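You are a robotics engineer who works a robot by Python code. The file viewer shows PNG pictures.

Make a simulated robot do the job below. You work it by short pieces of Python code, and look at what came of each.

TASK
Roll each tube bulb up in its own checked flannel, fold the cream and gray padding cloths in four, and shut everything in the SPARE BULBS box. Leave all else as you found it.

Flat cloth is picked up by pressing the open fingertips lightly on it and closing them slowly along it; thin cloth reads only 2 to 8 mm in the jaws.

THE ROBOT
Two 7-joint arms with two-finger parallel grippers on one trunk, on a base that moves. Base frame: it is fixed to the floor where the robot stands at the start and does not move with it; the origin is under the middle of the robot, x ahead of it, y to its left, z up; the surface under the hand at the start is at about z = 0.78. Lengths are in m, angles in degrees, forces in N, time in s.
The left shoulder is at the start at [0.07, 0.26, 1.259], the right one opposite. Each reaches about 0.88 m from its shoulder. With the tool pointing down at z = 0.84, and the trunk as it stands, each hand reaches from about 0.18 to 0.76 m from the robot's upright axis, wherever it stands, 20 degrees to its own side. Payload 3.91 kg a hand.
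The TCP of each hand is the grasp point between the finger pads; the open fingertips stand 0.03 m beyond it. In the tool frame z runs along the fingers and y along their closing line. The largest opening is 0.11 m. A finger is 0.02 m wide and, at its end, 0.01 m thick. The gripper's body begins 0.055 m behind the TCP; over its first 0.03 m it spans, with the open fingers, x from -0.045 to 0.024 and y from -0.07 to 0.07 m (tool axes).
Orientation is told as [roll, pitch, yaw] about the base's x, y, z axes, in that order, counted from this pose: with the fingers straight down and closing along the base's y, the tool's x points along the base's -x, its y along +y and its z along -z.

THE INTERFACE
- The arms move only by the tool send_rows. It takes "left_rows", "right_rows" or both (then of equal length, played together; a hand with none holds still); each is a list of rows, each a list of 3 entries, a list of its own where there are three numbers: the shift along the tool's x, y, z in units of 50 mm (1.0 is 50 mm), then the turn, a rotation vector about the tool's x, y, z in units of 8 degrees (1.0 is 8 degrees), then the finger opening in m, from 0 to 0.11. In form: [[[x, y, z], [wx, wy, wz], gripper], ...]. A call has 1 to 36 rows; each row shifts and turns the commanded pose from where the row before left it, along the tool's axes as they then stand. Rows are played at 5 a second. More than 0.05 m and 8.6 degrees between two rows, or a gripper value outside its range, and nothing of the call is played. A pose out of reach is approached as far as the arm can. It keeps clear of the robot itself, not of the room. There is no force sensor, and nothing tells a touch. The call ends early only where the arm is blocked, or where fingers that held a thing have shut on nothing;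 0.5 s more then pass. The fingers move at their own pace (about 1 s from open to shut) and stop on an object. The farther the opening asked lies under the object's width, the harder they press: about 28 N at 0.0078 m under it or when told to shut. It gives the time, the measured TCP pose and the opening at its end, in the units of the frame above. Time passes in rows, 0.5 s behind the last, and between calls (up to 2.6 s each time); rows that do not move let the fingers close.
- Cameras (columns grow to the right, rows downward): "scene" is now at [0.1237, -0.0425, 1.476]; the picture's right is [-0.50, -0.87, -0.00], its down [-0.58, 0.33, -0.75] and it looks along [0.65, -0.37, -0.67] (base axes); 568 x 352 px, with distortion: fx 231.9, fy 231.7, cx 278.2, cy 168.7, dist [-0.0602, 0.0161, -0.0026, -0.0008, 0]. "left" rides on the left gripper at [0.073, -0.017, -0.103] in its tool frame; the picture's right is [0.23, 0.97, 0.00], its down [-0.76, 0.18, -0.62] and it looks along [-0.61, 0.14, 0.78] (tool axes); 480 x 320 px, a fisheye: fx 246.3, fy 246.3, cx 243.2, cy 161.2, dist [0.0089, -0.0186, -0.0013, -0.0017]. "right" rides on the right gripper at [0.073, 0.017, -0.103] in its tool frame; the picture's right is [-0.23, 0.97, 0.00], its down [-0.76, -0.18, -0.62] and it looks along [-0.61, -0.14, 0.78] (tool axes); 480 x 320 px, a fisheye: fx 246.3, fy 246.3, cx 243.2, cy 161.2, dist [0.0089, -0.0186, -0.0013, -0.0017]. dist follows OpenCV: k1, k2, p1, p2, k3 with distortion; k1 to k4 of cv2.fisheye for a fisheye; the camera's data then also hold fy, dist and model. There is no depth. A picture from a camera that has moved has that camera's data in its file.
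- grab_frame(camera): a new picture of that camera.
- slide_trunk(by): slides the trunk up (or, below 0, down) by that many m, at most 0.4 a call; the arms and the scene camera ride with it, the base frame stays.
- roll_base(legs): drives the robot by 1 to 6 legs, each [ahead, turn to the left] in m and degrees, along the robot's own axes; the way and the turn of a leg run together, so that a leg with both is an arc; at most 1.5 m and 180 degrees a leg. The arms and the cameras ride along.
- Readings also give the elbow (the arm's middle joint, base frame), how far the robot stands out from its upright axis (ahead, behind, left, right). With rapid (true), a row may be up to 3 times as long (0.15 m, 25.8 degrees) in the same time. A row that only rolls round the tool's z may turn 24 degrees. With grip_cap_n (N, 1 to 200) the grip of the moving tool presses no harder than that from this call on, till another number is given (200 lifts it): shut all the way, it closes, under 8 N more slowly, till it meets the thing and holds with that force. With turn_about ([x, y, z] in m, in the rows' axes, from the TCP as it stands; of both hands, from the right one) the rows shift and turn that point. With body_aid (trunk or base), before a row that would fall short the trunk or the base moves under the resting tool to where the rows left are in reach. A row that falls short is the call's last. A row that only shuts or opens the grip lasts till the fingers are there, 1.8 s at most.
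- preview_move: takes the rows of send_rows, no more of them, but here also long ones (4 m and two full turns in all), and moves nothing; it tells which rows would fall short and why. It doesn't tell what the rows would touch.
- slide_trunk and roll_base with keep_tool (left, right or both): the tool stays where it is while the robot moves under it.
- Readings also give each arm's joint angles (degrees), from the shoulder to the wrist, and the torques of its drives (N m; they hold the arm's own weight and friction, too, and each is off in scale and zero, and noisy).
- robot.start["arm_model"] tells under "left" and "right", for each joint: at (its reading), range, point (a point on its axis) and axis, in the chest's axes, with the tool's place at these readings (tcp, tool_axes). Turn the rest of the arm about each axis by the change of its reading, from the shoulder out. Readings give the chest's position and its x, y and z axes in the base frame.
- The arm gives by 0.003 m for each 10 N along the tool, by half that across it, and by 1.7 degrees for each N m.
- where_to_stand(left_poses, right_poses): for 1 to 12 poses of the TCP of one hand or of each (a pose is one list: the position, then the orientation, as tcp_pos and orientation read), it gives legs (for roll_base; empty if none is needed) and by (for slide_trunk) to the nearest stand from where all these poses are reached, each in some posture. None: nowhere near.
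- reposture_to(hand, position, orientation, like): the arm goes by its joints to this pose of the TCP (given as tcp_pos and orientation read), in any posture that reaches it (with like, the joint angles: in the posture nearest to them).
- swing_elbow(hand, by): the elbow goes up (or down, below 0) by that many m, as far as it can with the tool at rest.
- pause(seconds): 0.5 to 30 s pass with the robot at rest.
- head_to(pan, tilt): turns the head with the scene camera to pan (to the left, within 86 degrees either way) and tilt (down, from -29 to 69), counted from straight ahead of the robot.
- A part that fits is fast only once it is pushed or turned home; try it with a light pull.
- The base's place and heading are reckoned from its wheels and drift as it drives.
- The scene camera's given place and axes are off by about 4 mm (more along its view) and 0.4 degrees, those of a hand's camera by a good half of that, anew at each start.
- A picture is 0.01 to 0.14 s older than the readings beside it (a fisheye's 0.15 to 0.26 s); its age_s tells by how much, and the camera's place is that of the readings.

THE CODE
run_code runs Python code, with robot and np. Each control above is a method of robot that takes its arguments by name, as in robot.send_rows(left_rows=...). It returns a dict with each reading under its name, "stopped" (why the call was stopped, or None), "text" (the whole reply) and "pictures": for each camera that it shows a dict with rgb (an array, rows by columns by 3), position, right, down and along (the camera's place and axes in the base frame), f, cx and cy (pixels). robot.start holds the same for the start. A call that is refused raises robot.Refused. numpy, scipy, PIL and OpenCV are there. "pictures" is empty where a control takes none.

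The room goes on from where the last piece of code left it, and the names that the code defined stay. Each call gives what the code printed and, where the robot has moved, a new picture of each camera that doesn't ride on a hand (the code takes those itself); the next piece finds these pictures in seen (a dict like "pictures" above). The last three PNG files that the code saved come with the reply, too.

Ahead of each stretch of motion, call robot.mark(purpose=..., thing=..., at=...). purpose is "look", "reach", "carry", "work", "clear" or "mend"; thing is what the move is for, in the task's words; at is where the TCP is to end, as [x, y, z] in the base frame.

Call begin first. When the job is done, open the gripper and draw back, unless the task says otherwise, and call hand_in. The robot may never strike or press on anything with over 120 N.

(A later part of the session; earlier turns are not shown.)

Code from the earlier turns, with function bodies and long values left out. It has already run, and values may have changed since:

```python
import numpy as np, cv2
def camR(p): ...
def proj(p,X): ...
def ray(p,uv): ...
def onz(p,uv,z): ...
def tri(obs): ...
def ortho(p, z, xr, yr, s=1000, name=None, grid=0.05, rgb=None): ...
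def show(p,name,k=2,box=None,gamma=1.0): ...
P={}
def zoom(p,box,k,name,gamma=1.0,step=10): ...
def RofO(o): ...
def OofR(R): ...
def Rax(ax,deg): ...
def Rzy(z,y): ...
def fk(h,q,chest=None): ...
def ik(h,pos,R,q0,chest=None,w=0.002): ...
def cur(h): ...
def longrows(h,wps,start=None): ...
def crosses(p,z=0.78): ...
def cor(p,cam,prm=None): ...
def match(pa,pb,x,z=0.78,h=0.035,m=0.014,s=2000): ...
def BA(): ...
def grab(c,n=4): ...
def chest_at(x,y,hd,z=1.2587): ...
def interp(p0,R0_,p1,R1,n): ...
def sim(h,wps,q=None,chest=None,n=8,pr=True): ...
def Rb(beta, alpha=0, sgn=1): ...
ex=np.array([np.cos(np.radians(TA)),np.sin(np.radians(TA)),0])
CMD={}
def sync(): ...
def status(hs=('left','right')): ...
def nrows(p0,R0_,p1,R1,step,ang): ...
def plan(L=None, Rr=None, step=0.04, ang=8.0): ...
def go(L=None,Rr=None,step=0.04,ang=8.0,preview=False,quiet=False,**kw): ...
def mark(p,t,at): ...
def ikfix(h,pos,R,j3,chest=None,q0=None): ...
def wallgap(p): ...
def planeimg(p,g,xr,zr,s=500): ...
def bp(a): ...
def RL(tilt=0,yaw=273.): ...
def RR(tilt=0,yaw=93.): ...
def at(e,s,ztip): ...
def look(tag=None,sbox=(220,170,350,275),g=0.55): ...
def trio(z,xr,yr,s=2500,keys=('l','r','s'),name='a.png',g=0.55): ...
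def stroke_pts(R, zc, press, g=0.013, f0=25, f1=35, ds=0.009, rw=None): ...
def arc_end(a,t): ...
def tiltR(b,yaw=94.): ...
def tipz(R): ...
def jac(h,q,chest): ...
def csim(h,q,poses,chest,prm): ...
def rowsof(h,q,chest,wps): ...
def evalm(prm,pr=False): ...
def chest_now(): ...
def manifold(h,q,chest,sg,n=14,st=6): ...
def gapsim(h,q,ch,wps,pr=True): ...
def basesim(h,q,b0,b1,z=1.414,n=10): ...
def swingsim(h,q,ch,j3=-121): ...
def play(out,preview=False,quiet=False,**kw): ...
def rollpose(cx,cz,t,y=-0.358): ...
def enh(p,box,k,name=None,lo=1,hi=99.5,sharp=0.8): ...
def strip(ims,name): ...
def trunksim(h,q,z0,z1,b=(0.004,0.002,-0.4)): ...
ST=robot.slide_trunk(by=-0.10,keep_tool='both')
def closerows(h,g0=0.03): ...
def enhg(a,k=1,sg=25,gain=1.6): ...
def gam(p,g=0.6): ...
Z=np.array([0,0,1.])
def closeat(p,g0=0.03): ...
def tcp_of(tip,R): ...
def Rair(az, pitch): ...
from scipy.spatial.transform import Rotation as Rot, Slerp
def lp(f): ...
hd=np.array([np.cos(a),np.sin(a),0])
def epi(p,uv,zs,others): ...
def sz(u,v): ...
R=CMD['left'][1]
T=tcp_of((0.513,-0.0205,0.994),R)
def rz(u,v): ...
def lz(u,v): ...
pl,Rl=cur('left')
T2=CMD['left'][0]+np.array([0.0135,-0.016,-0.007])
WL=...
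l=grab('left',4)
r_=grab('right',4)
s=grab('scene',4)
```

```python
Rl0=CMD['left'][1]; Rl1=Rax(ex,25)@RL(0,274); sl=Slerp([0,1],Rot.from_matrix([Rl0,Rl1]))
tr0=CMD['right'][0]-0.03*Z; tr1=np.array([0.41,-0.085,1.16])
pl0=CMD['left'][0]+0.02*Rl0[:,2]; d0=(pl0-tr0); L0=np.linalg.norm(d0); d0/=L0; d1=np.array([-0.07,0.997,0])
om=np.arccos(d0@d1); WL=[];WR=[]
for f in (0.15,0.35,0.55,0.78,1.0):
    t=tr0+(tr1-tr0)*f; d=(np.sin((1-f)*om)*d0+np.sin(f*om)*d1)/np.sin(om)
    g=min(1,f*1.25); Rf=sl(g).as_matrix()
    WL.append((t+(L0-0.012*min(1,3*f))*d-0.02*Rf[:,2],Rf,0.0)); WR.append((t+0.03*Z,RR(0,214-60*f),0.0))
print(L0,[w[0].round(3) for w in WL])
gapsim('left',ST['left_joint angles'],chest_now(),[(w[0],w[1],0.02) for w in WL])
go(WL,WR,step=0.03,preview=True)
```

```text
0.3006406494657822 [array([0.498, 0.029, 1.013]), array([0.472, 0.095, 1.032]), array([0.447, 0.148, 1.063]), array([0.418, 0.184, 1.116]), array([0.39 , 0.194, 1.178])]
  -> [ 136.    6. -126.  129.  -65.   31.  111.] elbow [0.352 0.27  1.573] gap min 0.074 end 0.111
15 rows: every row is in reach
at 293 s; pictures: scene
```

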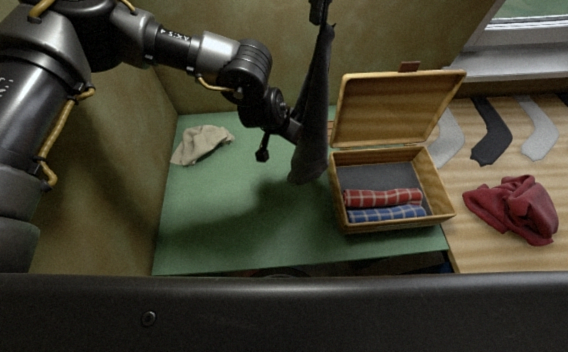

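```python
Rl1=Rax(ex,30)@RL(0,274); sl=Slerp([0,1],Rot.from_matrix([Rl0,Rl1])); tr1=np.array([0.41,-0.085,1.13])
WL=[];WR=[]
for f in (0.15,0.35,0.55,0.78,1.0):
    t=tr0+(tr1-tr0)*f; d=(np.sin((1-f)*om)*d0+np.sin(f*om)*d1)/np.sin(om)
    g=min(1,f*1.5); Rf=sl(g).as_matrix()
    WL.append((t+(L0-0.012*min(1,3*f))*d-0.02*Rf[:,2],Rf,0.0)); WR.append((t+0.03*Z,RR(0,214-60*f),0.0))
gapsim('left',ST['left_joint angles'],chest_now(),[(w[0],w[1],0.02) for w in WL])
mark('work','pull the gray padding cloth open',WL[-1][0])
go(WL,WR,step=0.03)
look('g10')
s=grab('scene',8); P['s']=s
zoom(s,(170,90,390,255),6,'c.png',0.5,step=0)
show(P['l'],'a.png',gamma=0.55,k=2.5); show(P['r'],'b.png',gamma=0.55,k=2.5)
```

```text
-> [ 131.    1. -127.  128.  -67.   29.  113.] elbow [0.374 0.237 1.546] gap min 0.103 end 0.146
left pos [0.3887, 0.1924, 1.1469] ori [0.1, 30.0, -85.9] w 0.0029 dev(mm) [-1.8 -0.4 -0.4] elbow [0.378, 0.241, 1.542] 
   q [129.5, 1.2, -125.6, 127.9, -68.8, 28.4, 114.2] tq [17.82, 1.93, 4.23, -1.59, -1.04, 0.15, -0.04]
right pos [0.4092, -0.0851, 1.16] ori [0.0, 0.1, 154.0] w 0.0019 dev(mm) [-0.8 -0.1  0. ] elbow [0.398, -0.316, 1.497] 
   q [120.3, 12.6, -105.2, 122.7, -67.0, 20.3, 45.8] tq [24.83, 1.77, 5.12, -2.78, -0.16, 0.11, 0.03]
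t 296.8 stopped None base [0.0043, 0.0021, -0.4] chest z 1.3149
gap now 0.143 (predicted end 0.145, min 0.103)
at 299 s; pictures: scene, c.png, a.png, b.png
```

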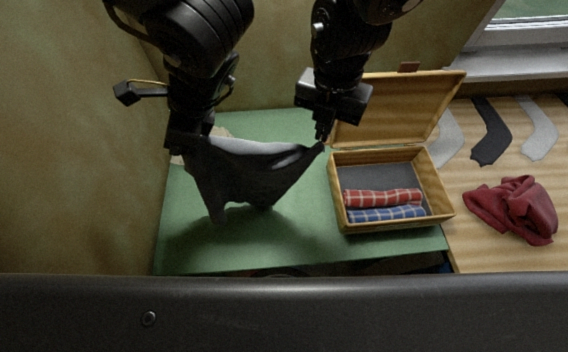

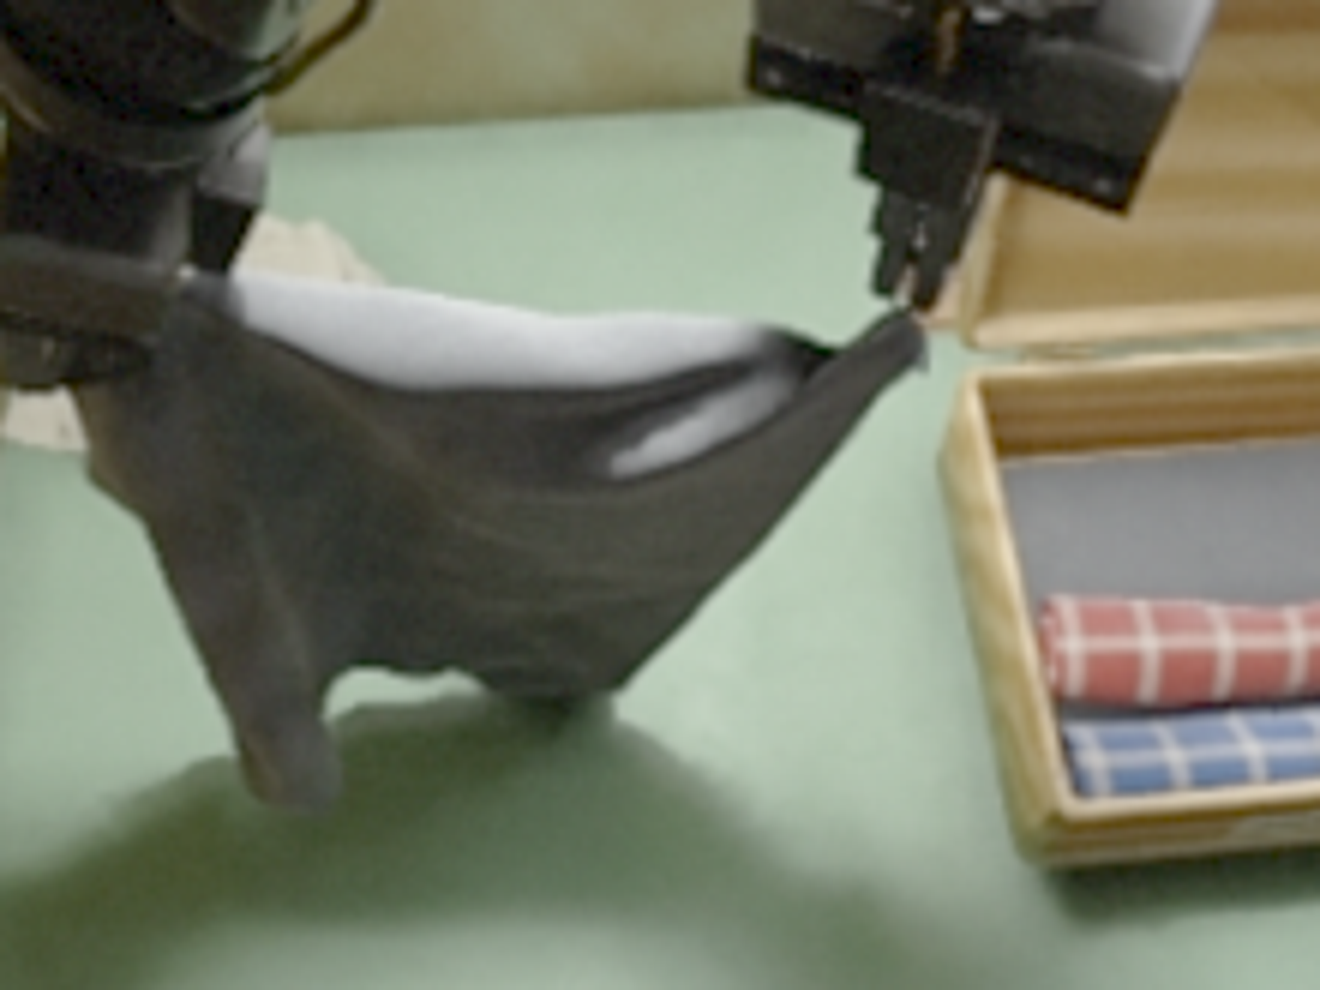

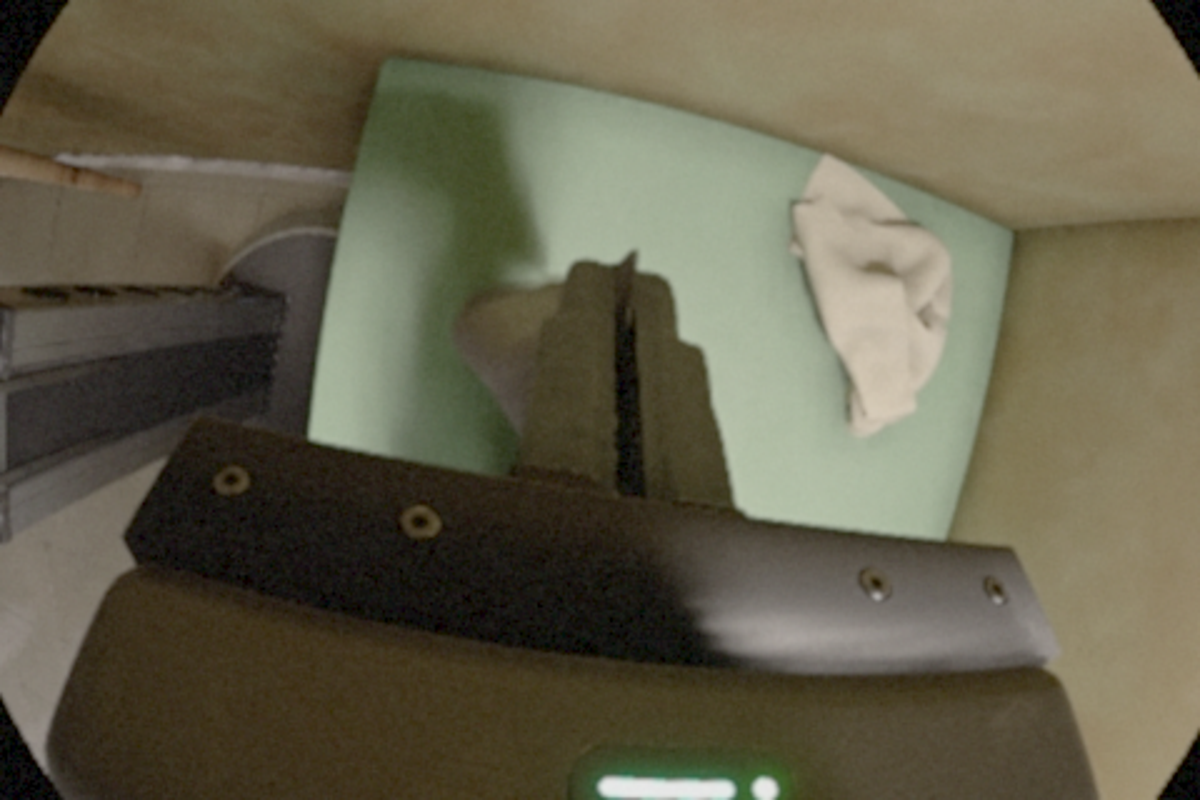

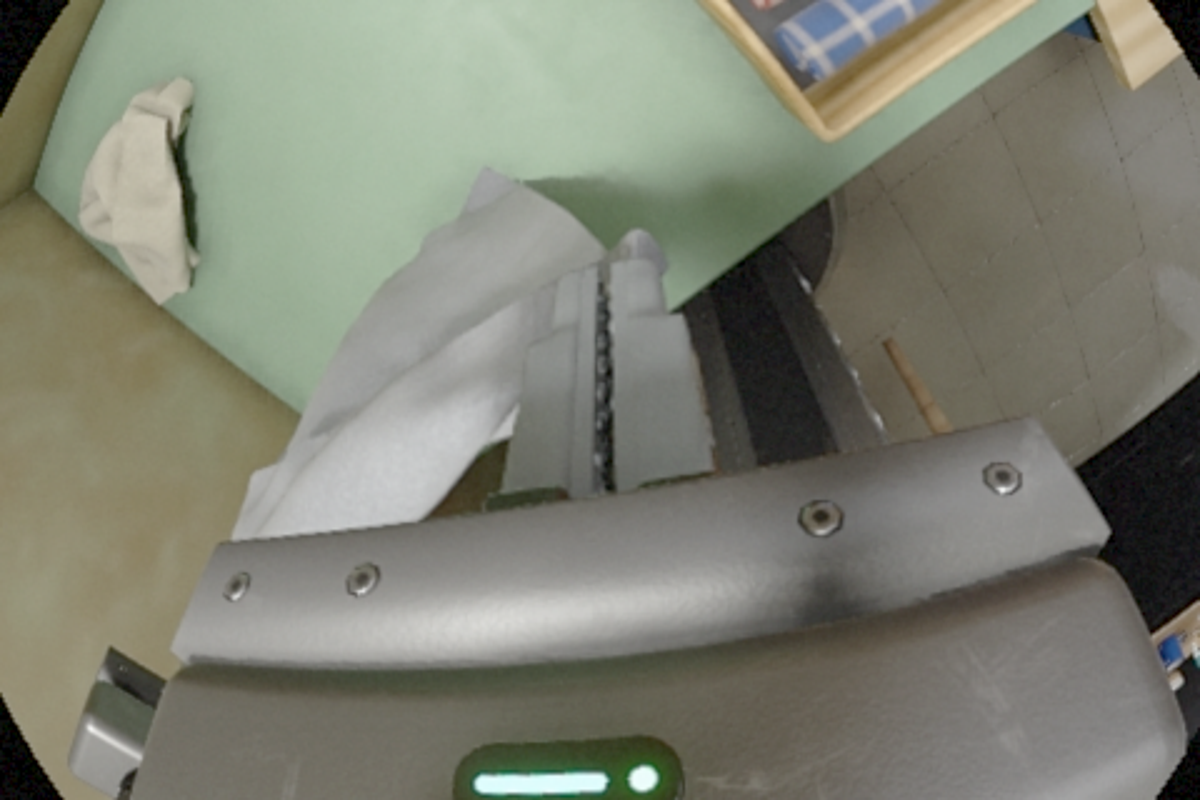

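```python
enh(s,(175,125,335,235),8,'a.png',lo=0.3,hi=50)
l=grab('left',6); r_=grab('right',6)
def sz(u,v): return (170+u/6-.5,90+v/6-.5)
print('C',tri([(l,(457/2.5,325/2.5)),(s,sz(300,812))]))
for n,uv in (('D',sz(570,708)),('D2',sz(618,686)),('C',sz(300,812)),('mid',sz(400,672))):
    v=ray(s,uv)[0]
    print(n,[(s['position']+v*(z-s['position'][2])/v[2]).round(3) for z in (0.783,0.82,0.86,0.9)])
v=ray(r_,(487/2.5,168/2.5))[0]
for z in (1.05,1.0,0.95,0.9):
    X=r_['position']+v*(z-r_['position'][2])/v[2]; print(X.round(3),((proj(s,X[None])[0]+.5-[170,90])*6).round(0))
```

```text
C (array([0.319, 0.17 , 0.845]), [0.0017, 0.0017])
D [array([0.395, 0.044, 0.783]), array([0.381, 0.042, 0.82 ]), array([0.366, 0.039, 0.86 ]), array([0.351, 0.037, 0.9  ])]
D2 [array([0.407, 0.018, 0.783]), array([0.393, 0.017, 0.82 ]), array([0.377, 0.016, 0.86 ]), array([0.361, 0.015, 0.9  ])]
C [array([0.339, 0.185, 0.783]), array([0.328, 0.175, 0.82 ]), array([0.316, 0.165, 0.86 ]), array([0.304, 0.154, 0.9  ])]
mid [array([0.417, 0.138, 0.783]), array([0.402, 0.131, 0.82 ]), array([0.386, 0.123, 0.86 ]), array([0.369, 0.115, 0.9  ])]
[ 0.444 -0.061  1.05 ] [801. 344.]
[ 0.439 -0.044  1.   ] [751. 423.]
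[ 0.434 -0.026  0.95 ] [707. 493.]
[ 0.429 -0.009  0.9  ] [669. 553.]
at 299 s; pictures: a.png
```

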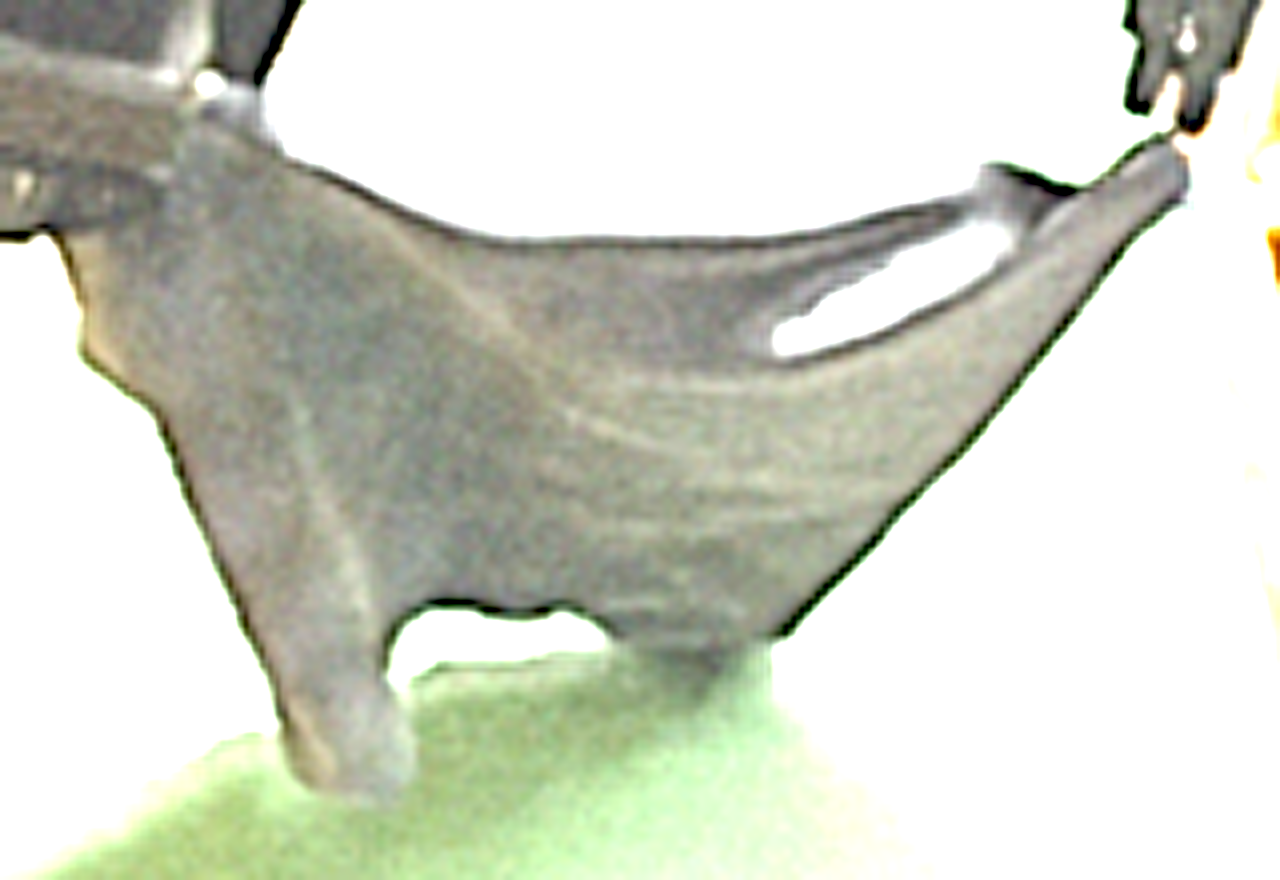

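```python
Rl=Rax(ex,30)@RL(0,274)
def lt(p,R,d=0.02): return np.array(p,float)-d*R[:,2]
WL=[(lt((0.37,0.212,1.15),Rl),Rl,0.0),(lt((0.33,0.212,1.125),Rl),Rl,0.0)]
WR=[((0.385,-0.095,1.21),RR(0,140),0.0),((0.345,-0.095,1.215),RR(0,125),0.0)]
gapsim('left',ST['left_joint angles'],chest_now(),[(w[0],w[1],0.02) for w in WL])
gapsim('right',ST['right_joint angles'],chest_now(),[(w[0],w[1],0.02) for w in WR])
go(WL,WR,step=0.025,preview=True)
```

```text
-> [ 132.   -0. -124.  140.  -62.   26.  128.] elbow [0.367 0.231 1.555] gap min 0.132 end 0.152
  -> [ 133.   15. -103.  134.  -59.   28.   87.] elbow [ 0.349 -0.328  1.564] gap min 0.705 end 0.709
5 rows: every row is in reach
at 299 s; pictures: scene
```

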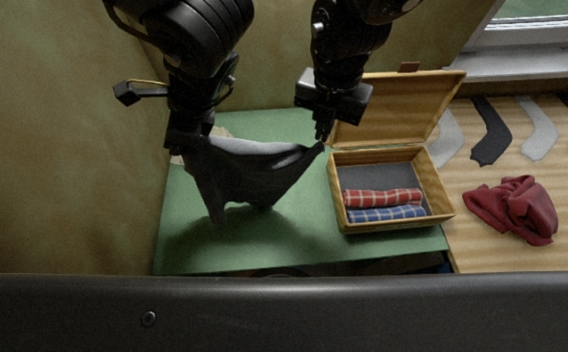

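```python
WR=[((0.385,-0.095,1.21),RR(0,164),0.0),((0.345,-0.095,1.215),RR(0,174),0.0)]
mark('work','lay the gray padding cloth out flat',(0.52,0.2,0.87))
go(WL,WR,step=0.025)
look('g11')
s=grab('scene',8); P['s']=s
zoom(s,(160,100,380,275),6,'c.png',0.45,step=0)
show(P['l'],'a.png',gamma=0.55,k=2.5); show(P['r'],'b.png',gamma=0.55,k=2.5)
```

```text
left pos [0.3297, 0.2006, 1.1424] ori [0.0, 30.1, -85.9] w 0.0029 dev(mm) [-1.  -1.4  0.1] elbow [0.376, 0.239, 1.545] 
   q [129.7, 1.2, -120.3, 140.6, -65.6, 27.0, 128.9] tq [16.06, 2.87, 4.05, -1.16, -0.98, 0.52, -0.02]
right pos [0.3442, -0.0961, 1.2149] ori [0.0, -0.1, 173.8] w 0.0019 dev(mm) [-0.8 -1.1 -0.1] elbow [0.362, -0.333, 1.545] 
   q [128.8, 15.4, -97.2, 134.4, -64.8, 28.7, 38.7] tq [20.49, 2.07, 4.69, -3.15, -0.3, 0.29, -0.11]
t 300.2 stopped None base [0.0043, 0.0021, -0.4] chest z 1.3145
gap now 0.145 (predicted end 0.151, min 0.133)
at 305 s; pictures: scene, c.png, a.png, b.png
```

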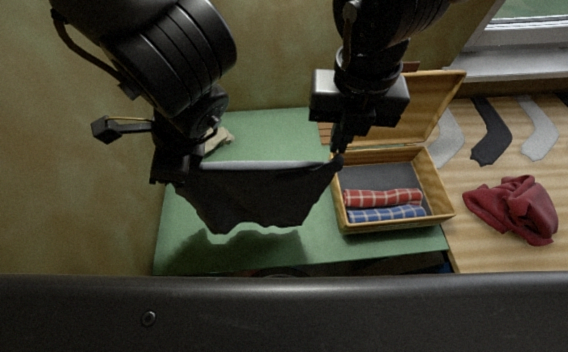

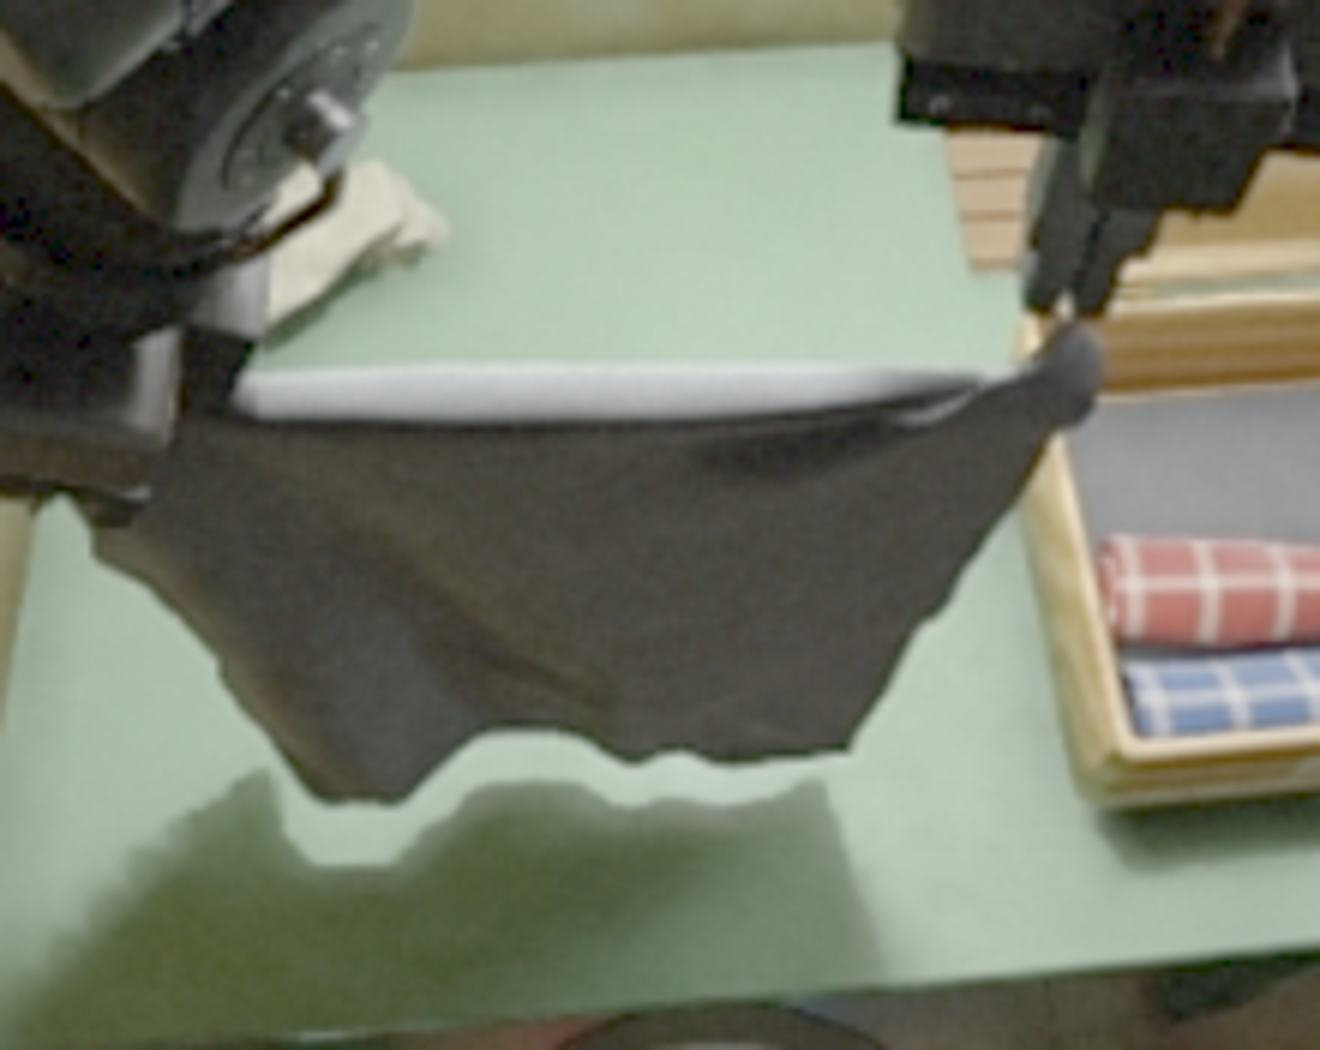

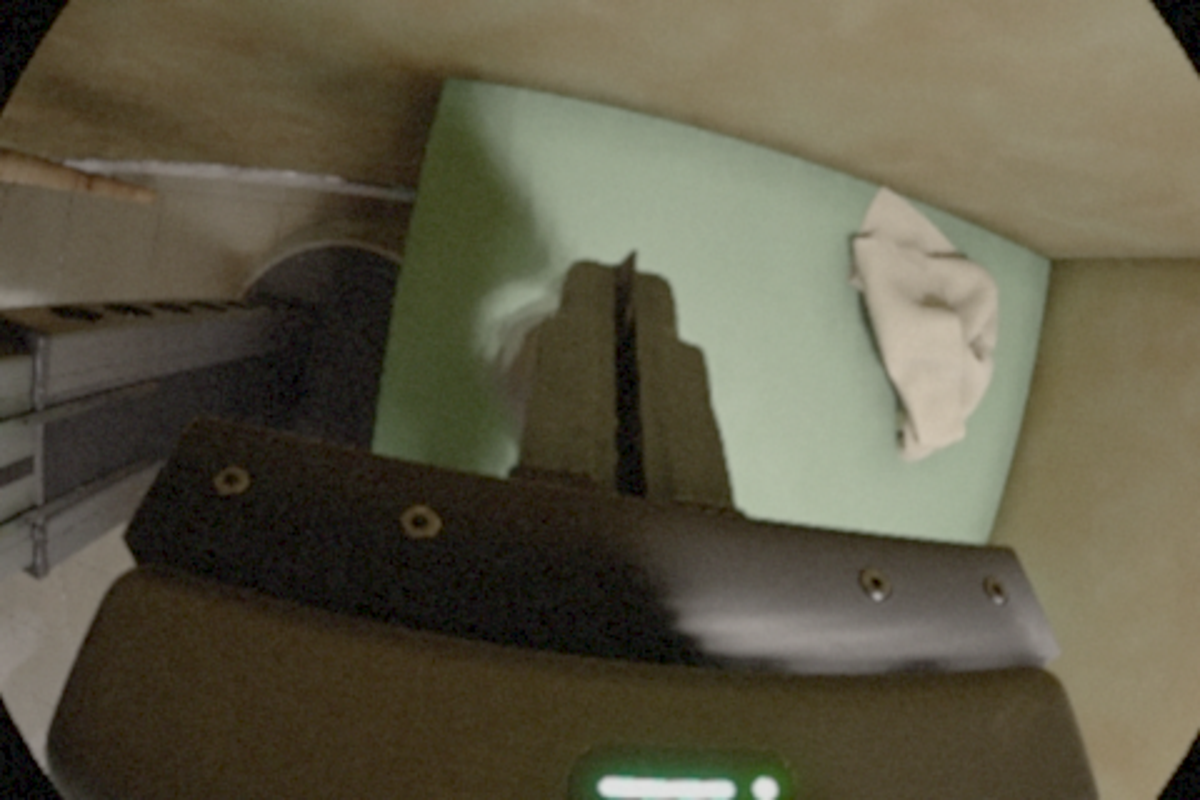

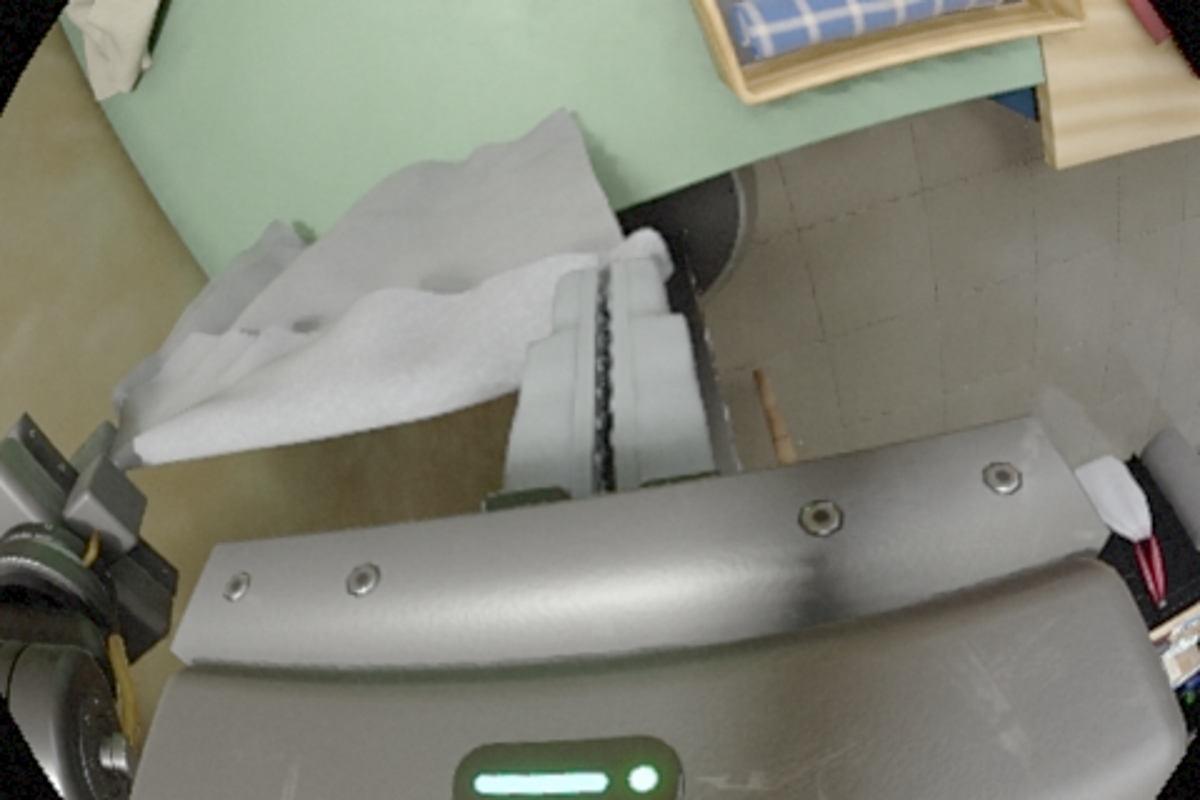

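```python
r_=grab('right',4); s=grab('scene',4); l=grab('left',4)
show(r_,'b.png',gamma=0.55,k=2.5); zoom(s,(160,100,380,275),6,'c.png',0.45,step=0)
def sz(u,v): return (160+u/6-.5,100+v/6-.5)
def rz(u,v): return (u/2.5-.5,v/2.5-.5)
print('D',tri([(r_,rz(565,108)),(s,sz(850,748))]))
print('mid',tri([(r_,rz(410,163)),(s,sz(600,748))]))
oth=[(s,(160,100),6)]
print('C'); epi(r_,rz(277,222),(0.80,0.83,0.86,0.9),oth)
print('A'); epi(r_,rz(190,335),(1.0,1.03,1.06),oth)
```

```text
D (array([ 0.33 , -0.062,  0.818]), [0.006, 0.006])
mid (array([0.333, 0.066, 0.832]), [0.013, 0.013])
C
[0.342 0.244 0.8  ] [array([239., 736.])]
[0.347 0.223 0.83 ] [array([264., 710.])]
[0.351 0.202 0.86 ] [array([291., 681.])]
[0.356 0.174 0.9  ] [array([330., 640.])]
A
[0.331 0.223 1.   ] [array([131., 609.])]
[0.339 0.191 1.03 ] [array([192., 558.])]
[0.347 0.158 1.06 ] [array([259., 502.])]
at 305 s; pictures: b.png, c.png
```

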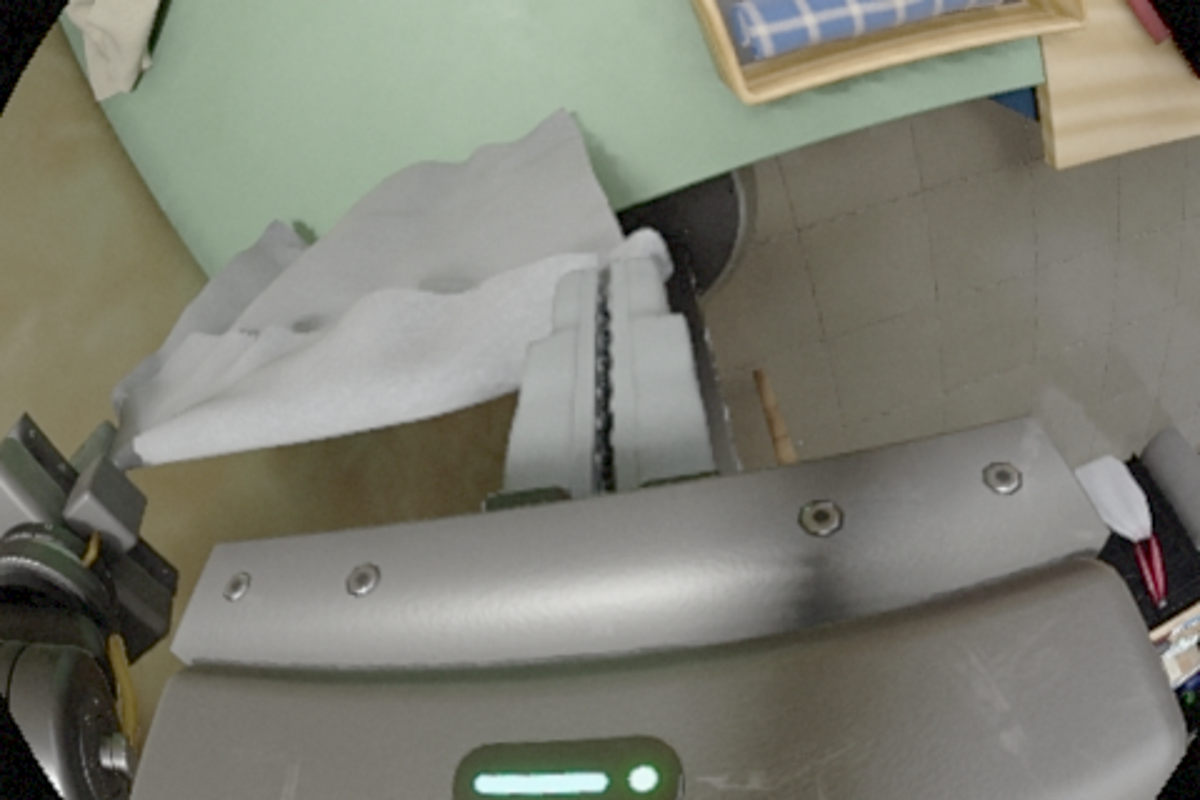

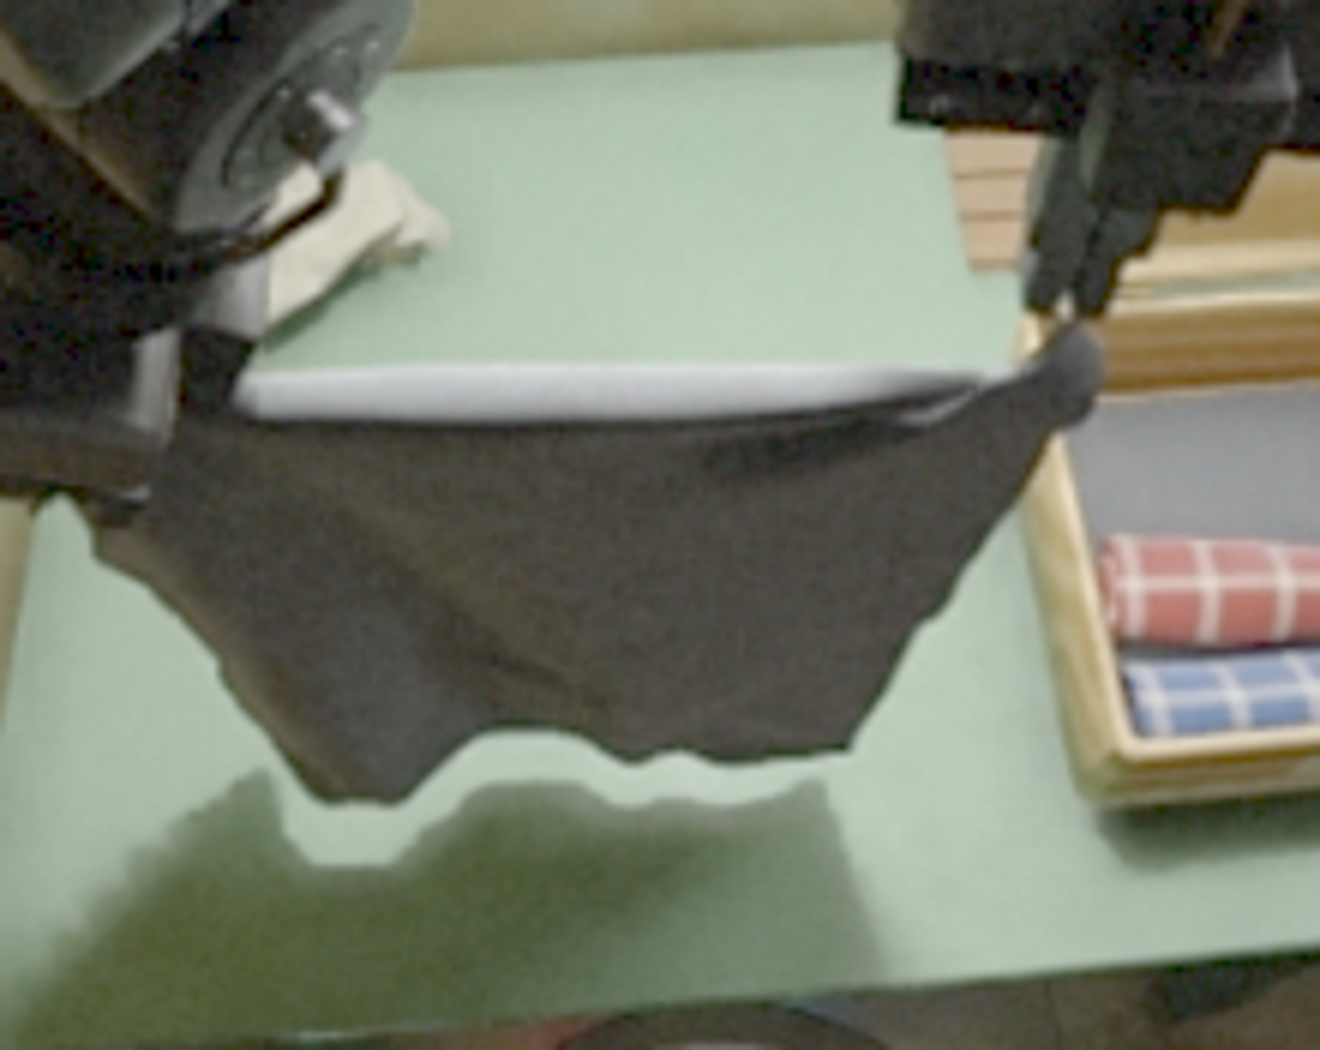

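```python
Rl2=Rax(ex,28)@RL(0,268)
WL=[(lt((0.34,0.217,1.085),Rl),Rl,0.0),(lt((0.435,0.227,1.005),Rl),Rl,0.0),(lt((0.52,0.23,0.925),Rl2),Rl2,0.0),(lt((0.505,0.228,0.85),Rl2),Rl2,0.0)]
WR=[((0.355,-0.09,1.175),None,0.0),((0.45,-0.08,1.095),None,0.0),((0.535,-0.075,1.01),None,0.0),((0.515,-0.075,0.915),None,0.0)]
gapsim('left',ST['left_joint angles'],chest_now(),[(w[0],w[1],0.02) for w in WL])
go(WL,WR,step=0.03,preview=True)
go(WL,WR,step=0.03)
look('g12')
s=grab('scene',8); P['s']=s
zoom(s,(180,130,350,275),7,'c.png',0.6,step=0)
show(P['l'],'a.png',gamma=0.55,k=2.5); show(P['r'],'b.png',gamma=0.55,k=2.5)
```

```text
-> [  87.    1. -137.   81.  -71.    2.   80.] elbow [0.452 0.244 1.272] gap min 0.145 end 0.145
16 rows: every row is in reach
left pos [0.5044, 0.2185, 0.8676] ori [-3.1, 28.0, -92.5] w 0.0029 dev(mm) [-1.3 -0.1 -0.1] elbow [0.452, 0.242, 1.275] 
   q [87.4, 0.7, -138.4, 81.4, -69.7, 2.4, 80.7] tq [23.19, 0.28, 4.2, -1.21, -1.12, -0.16, 0.06]
right pos [0.514, -0.0753, 0.9154] ori [0.0, 0.0, 173.8] w 0.0019 dev(mm) [-1.  -0.3  0.4] elbow [0.449, -0.261, 1.311] 
   q [92.0, 3.6, -124.2, 87.4, -56.0, 3.4, -0.1] tq [31.53, 1.0, 5.04, -0.37, -0.17, 0.05, 0.02]
t 308.2 stopped None base [0.0043, 0.0021, -0.4] chest z 1.3151
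gap now 0.147 (predicted end 0.146, min 0.146)
at 309 s; pictures: scene, c.png, a.png, b.png
```

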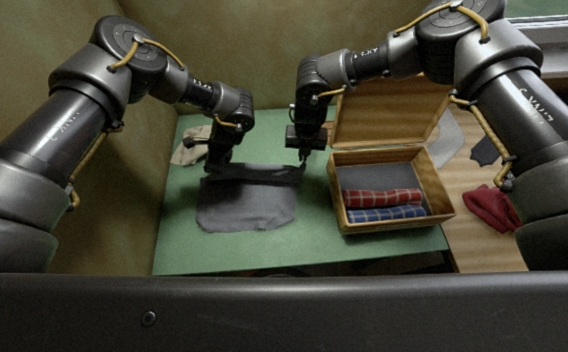

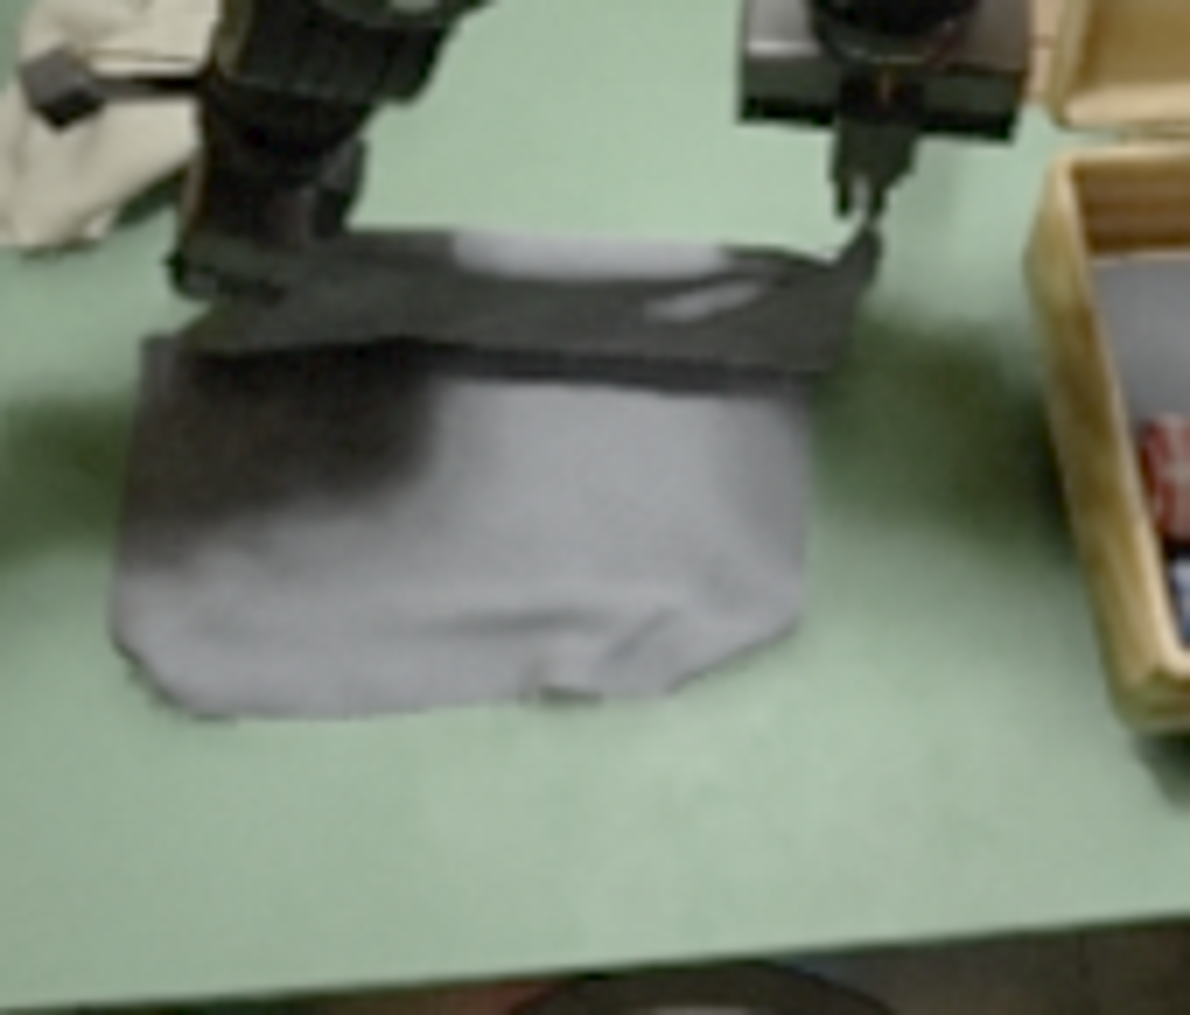

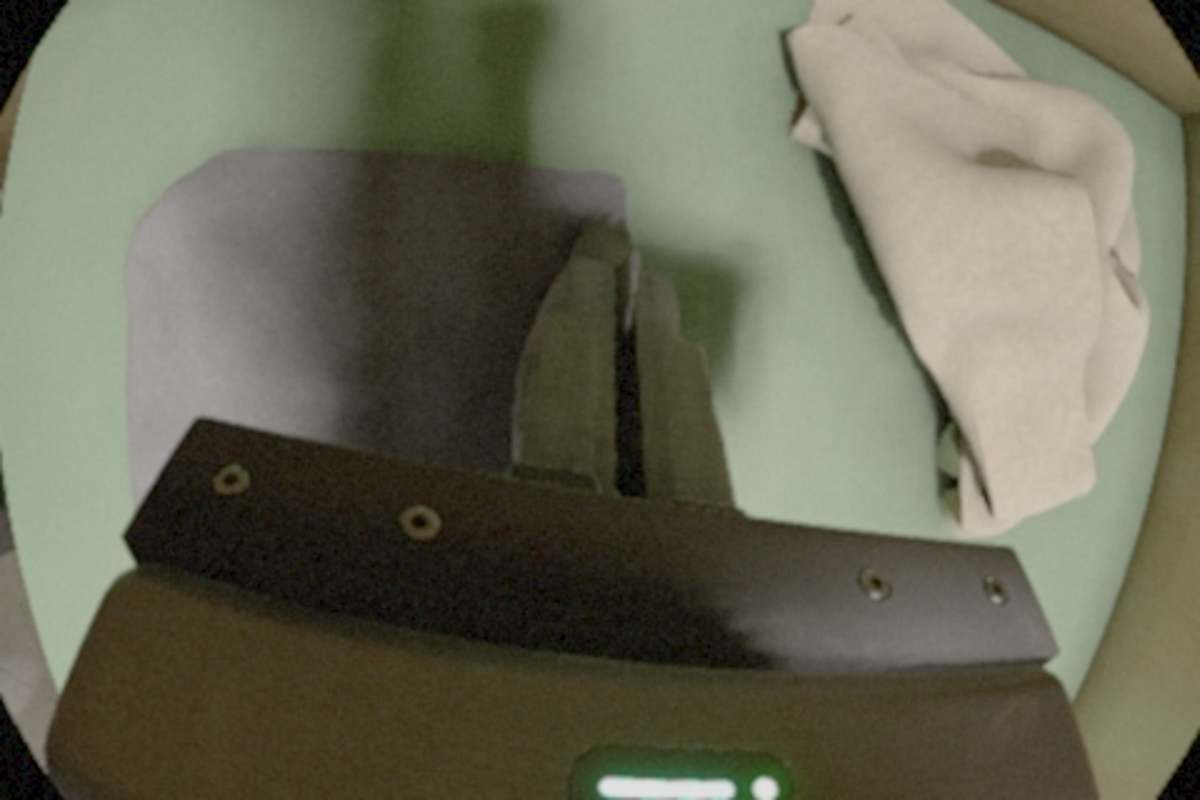

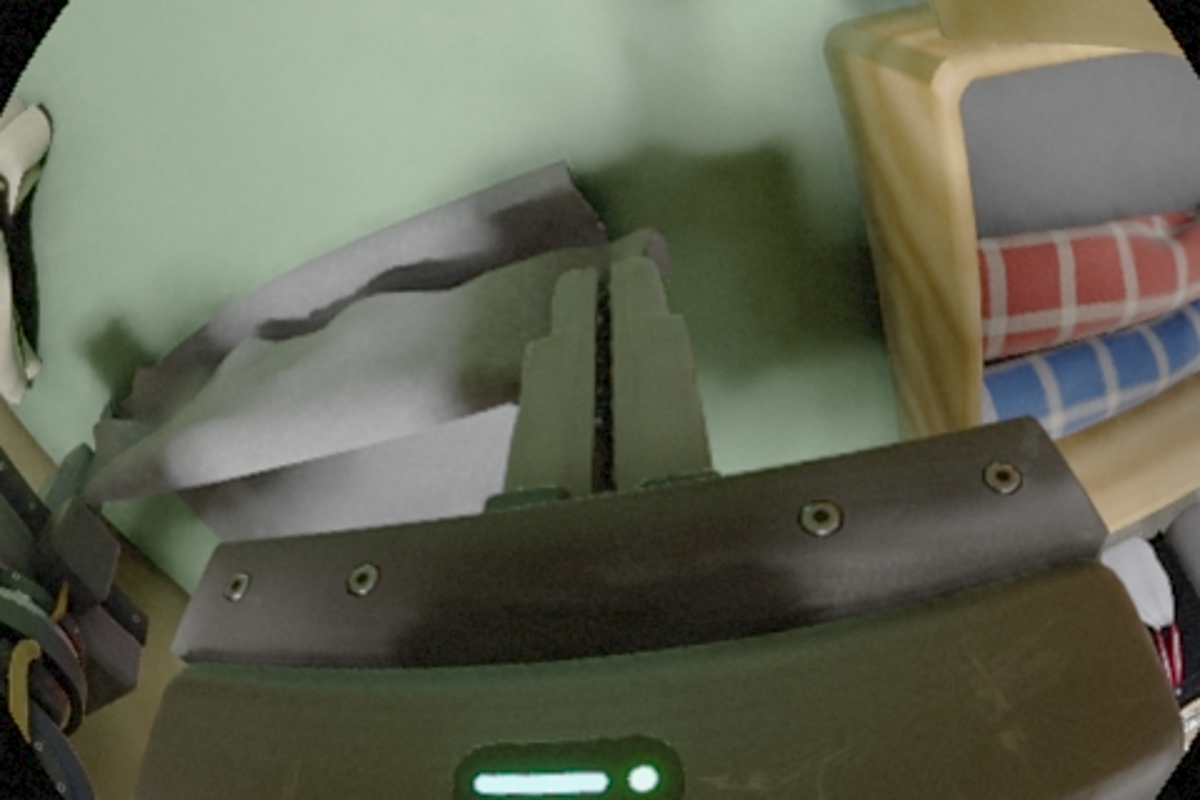

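```python
WL=[(lt((0.525,0.23,0.92),Rl2),Rl2,0.0),(lt((0.545,0.23,0.975),Rl2),Rl2,0.0)]
WR=[((0.535,-0.075,1.0),None,0.0),((0.555,-0.07,1.065),None,0.0)]
go(WL,WR,step=0.02,preview=True)
mark('mend','unroll the tucked corners of the gray padding cloth',WL[-1][0])
go(WL,WR,step=0.02)
s=grab('scene',8); P['s']=s; l=grab('left',4)
zoom(s,(180,130,350,275),7,'c.png',0.6,step=0)
show(l,'a.png',gamma=0.55,k=2.5)
```

```text
9 rows: every row is in reach
left pos [0.5442, 0.2208, 0.9927] ori [-3.1, 27.9, -92.6] w 0.0029 dev(mm) [-1.5  0.2  0. ] elbow [0.45, 0.256, 1.371] 
   q [101.6, 3.1, -133.9, 85.7, -76.2, 11.9, 75.6] tq [23.1, -0.16, 4.51, -2.68, -1.15, -0.12, -0.03]
right pos [0.5537, -0.0699, 1.0655] ori [0.0, 0.0, 173.8] w 0.0019 dev(mm) [-1.3  0.1  0.5] elbow [0.436, -0.263, 1.415] 
   q [107.5, 4.2, -118.4, 86.3, -64.0, 19.1, -2.2] tq [31.27, 2.25, 4.86, -2.2, -0.22, 0.04, 0.0]
t 311.0 stopped None base [0.0043, 0.0021, -0.4] chest z 1.3151
gap now 0.133 (predicted end 0.136, min 0.134)
at 312 s; pictures: scene, c.png, a.png
```

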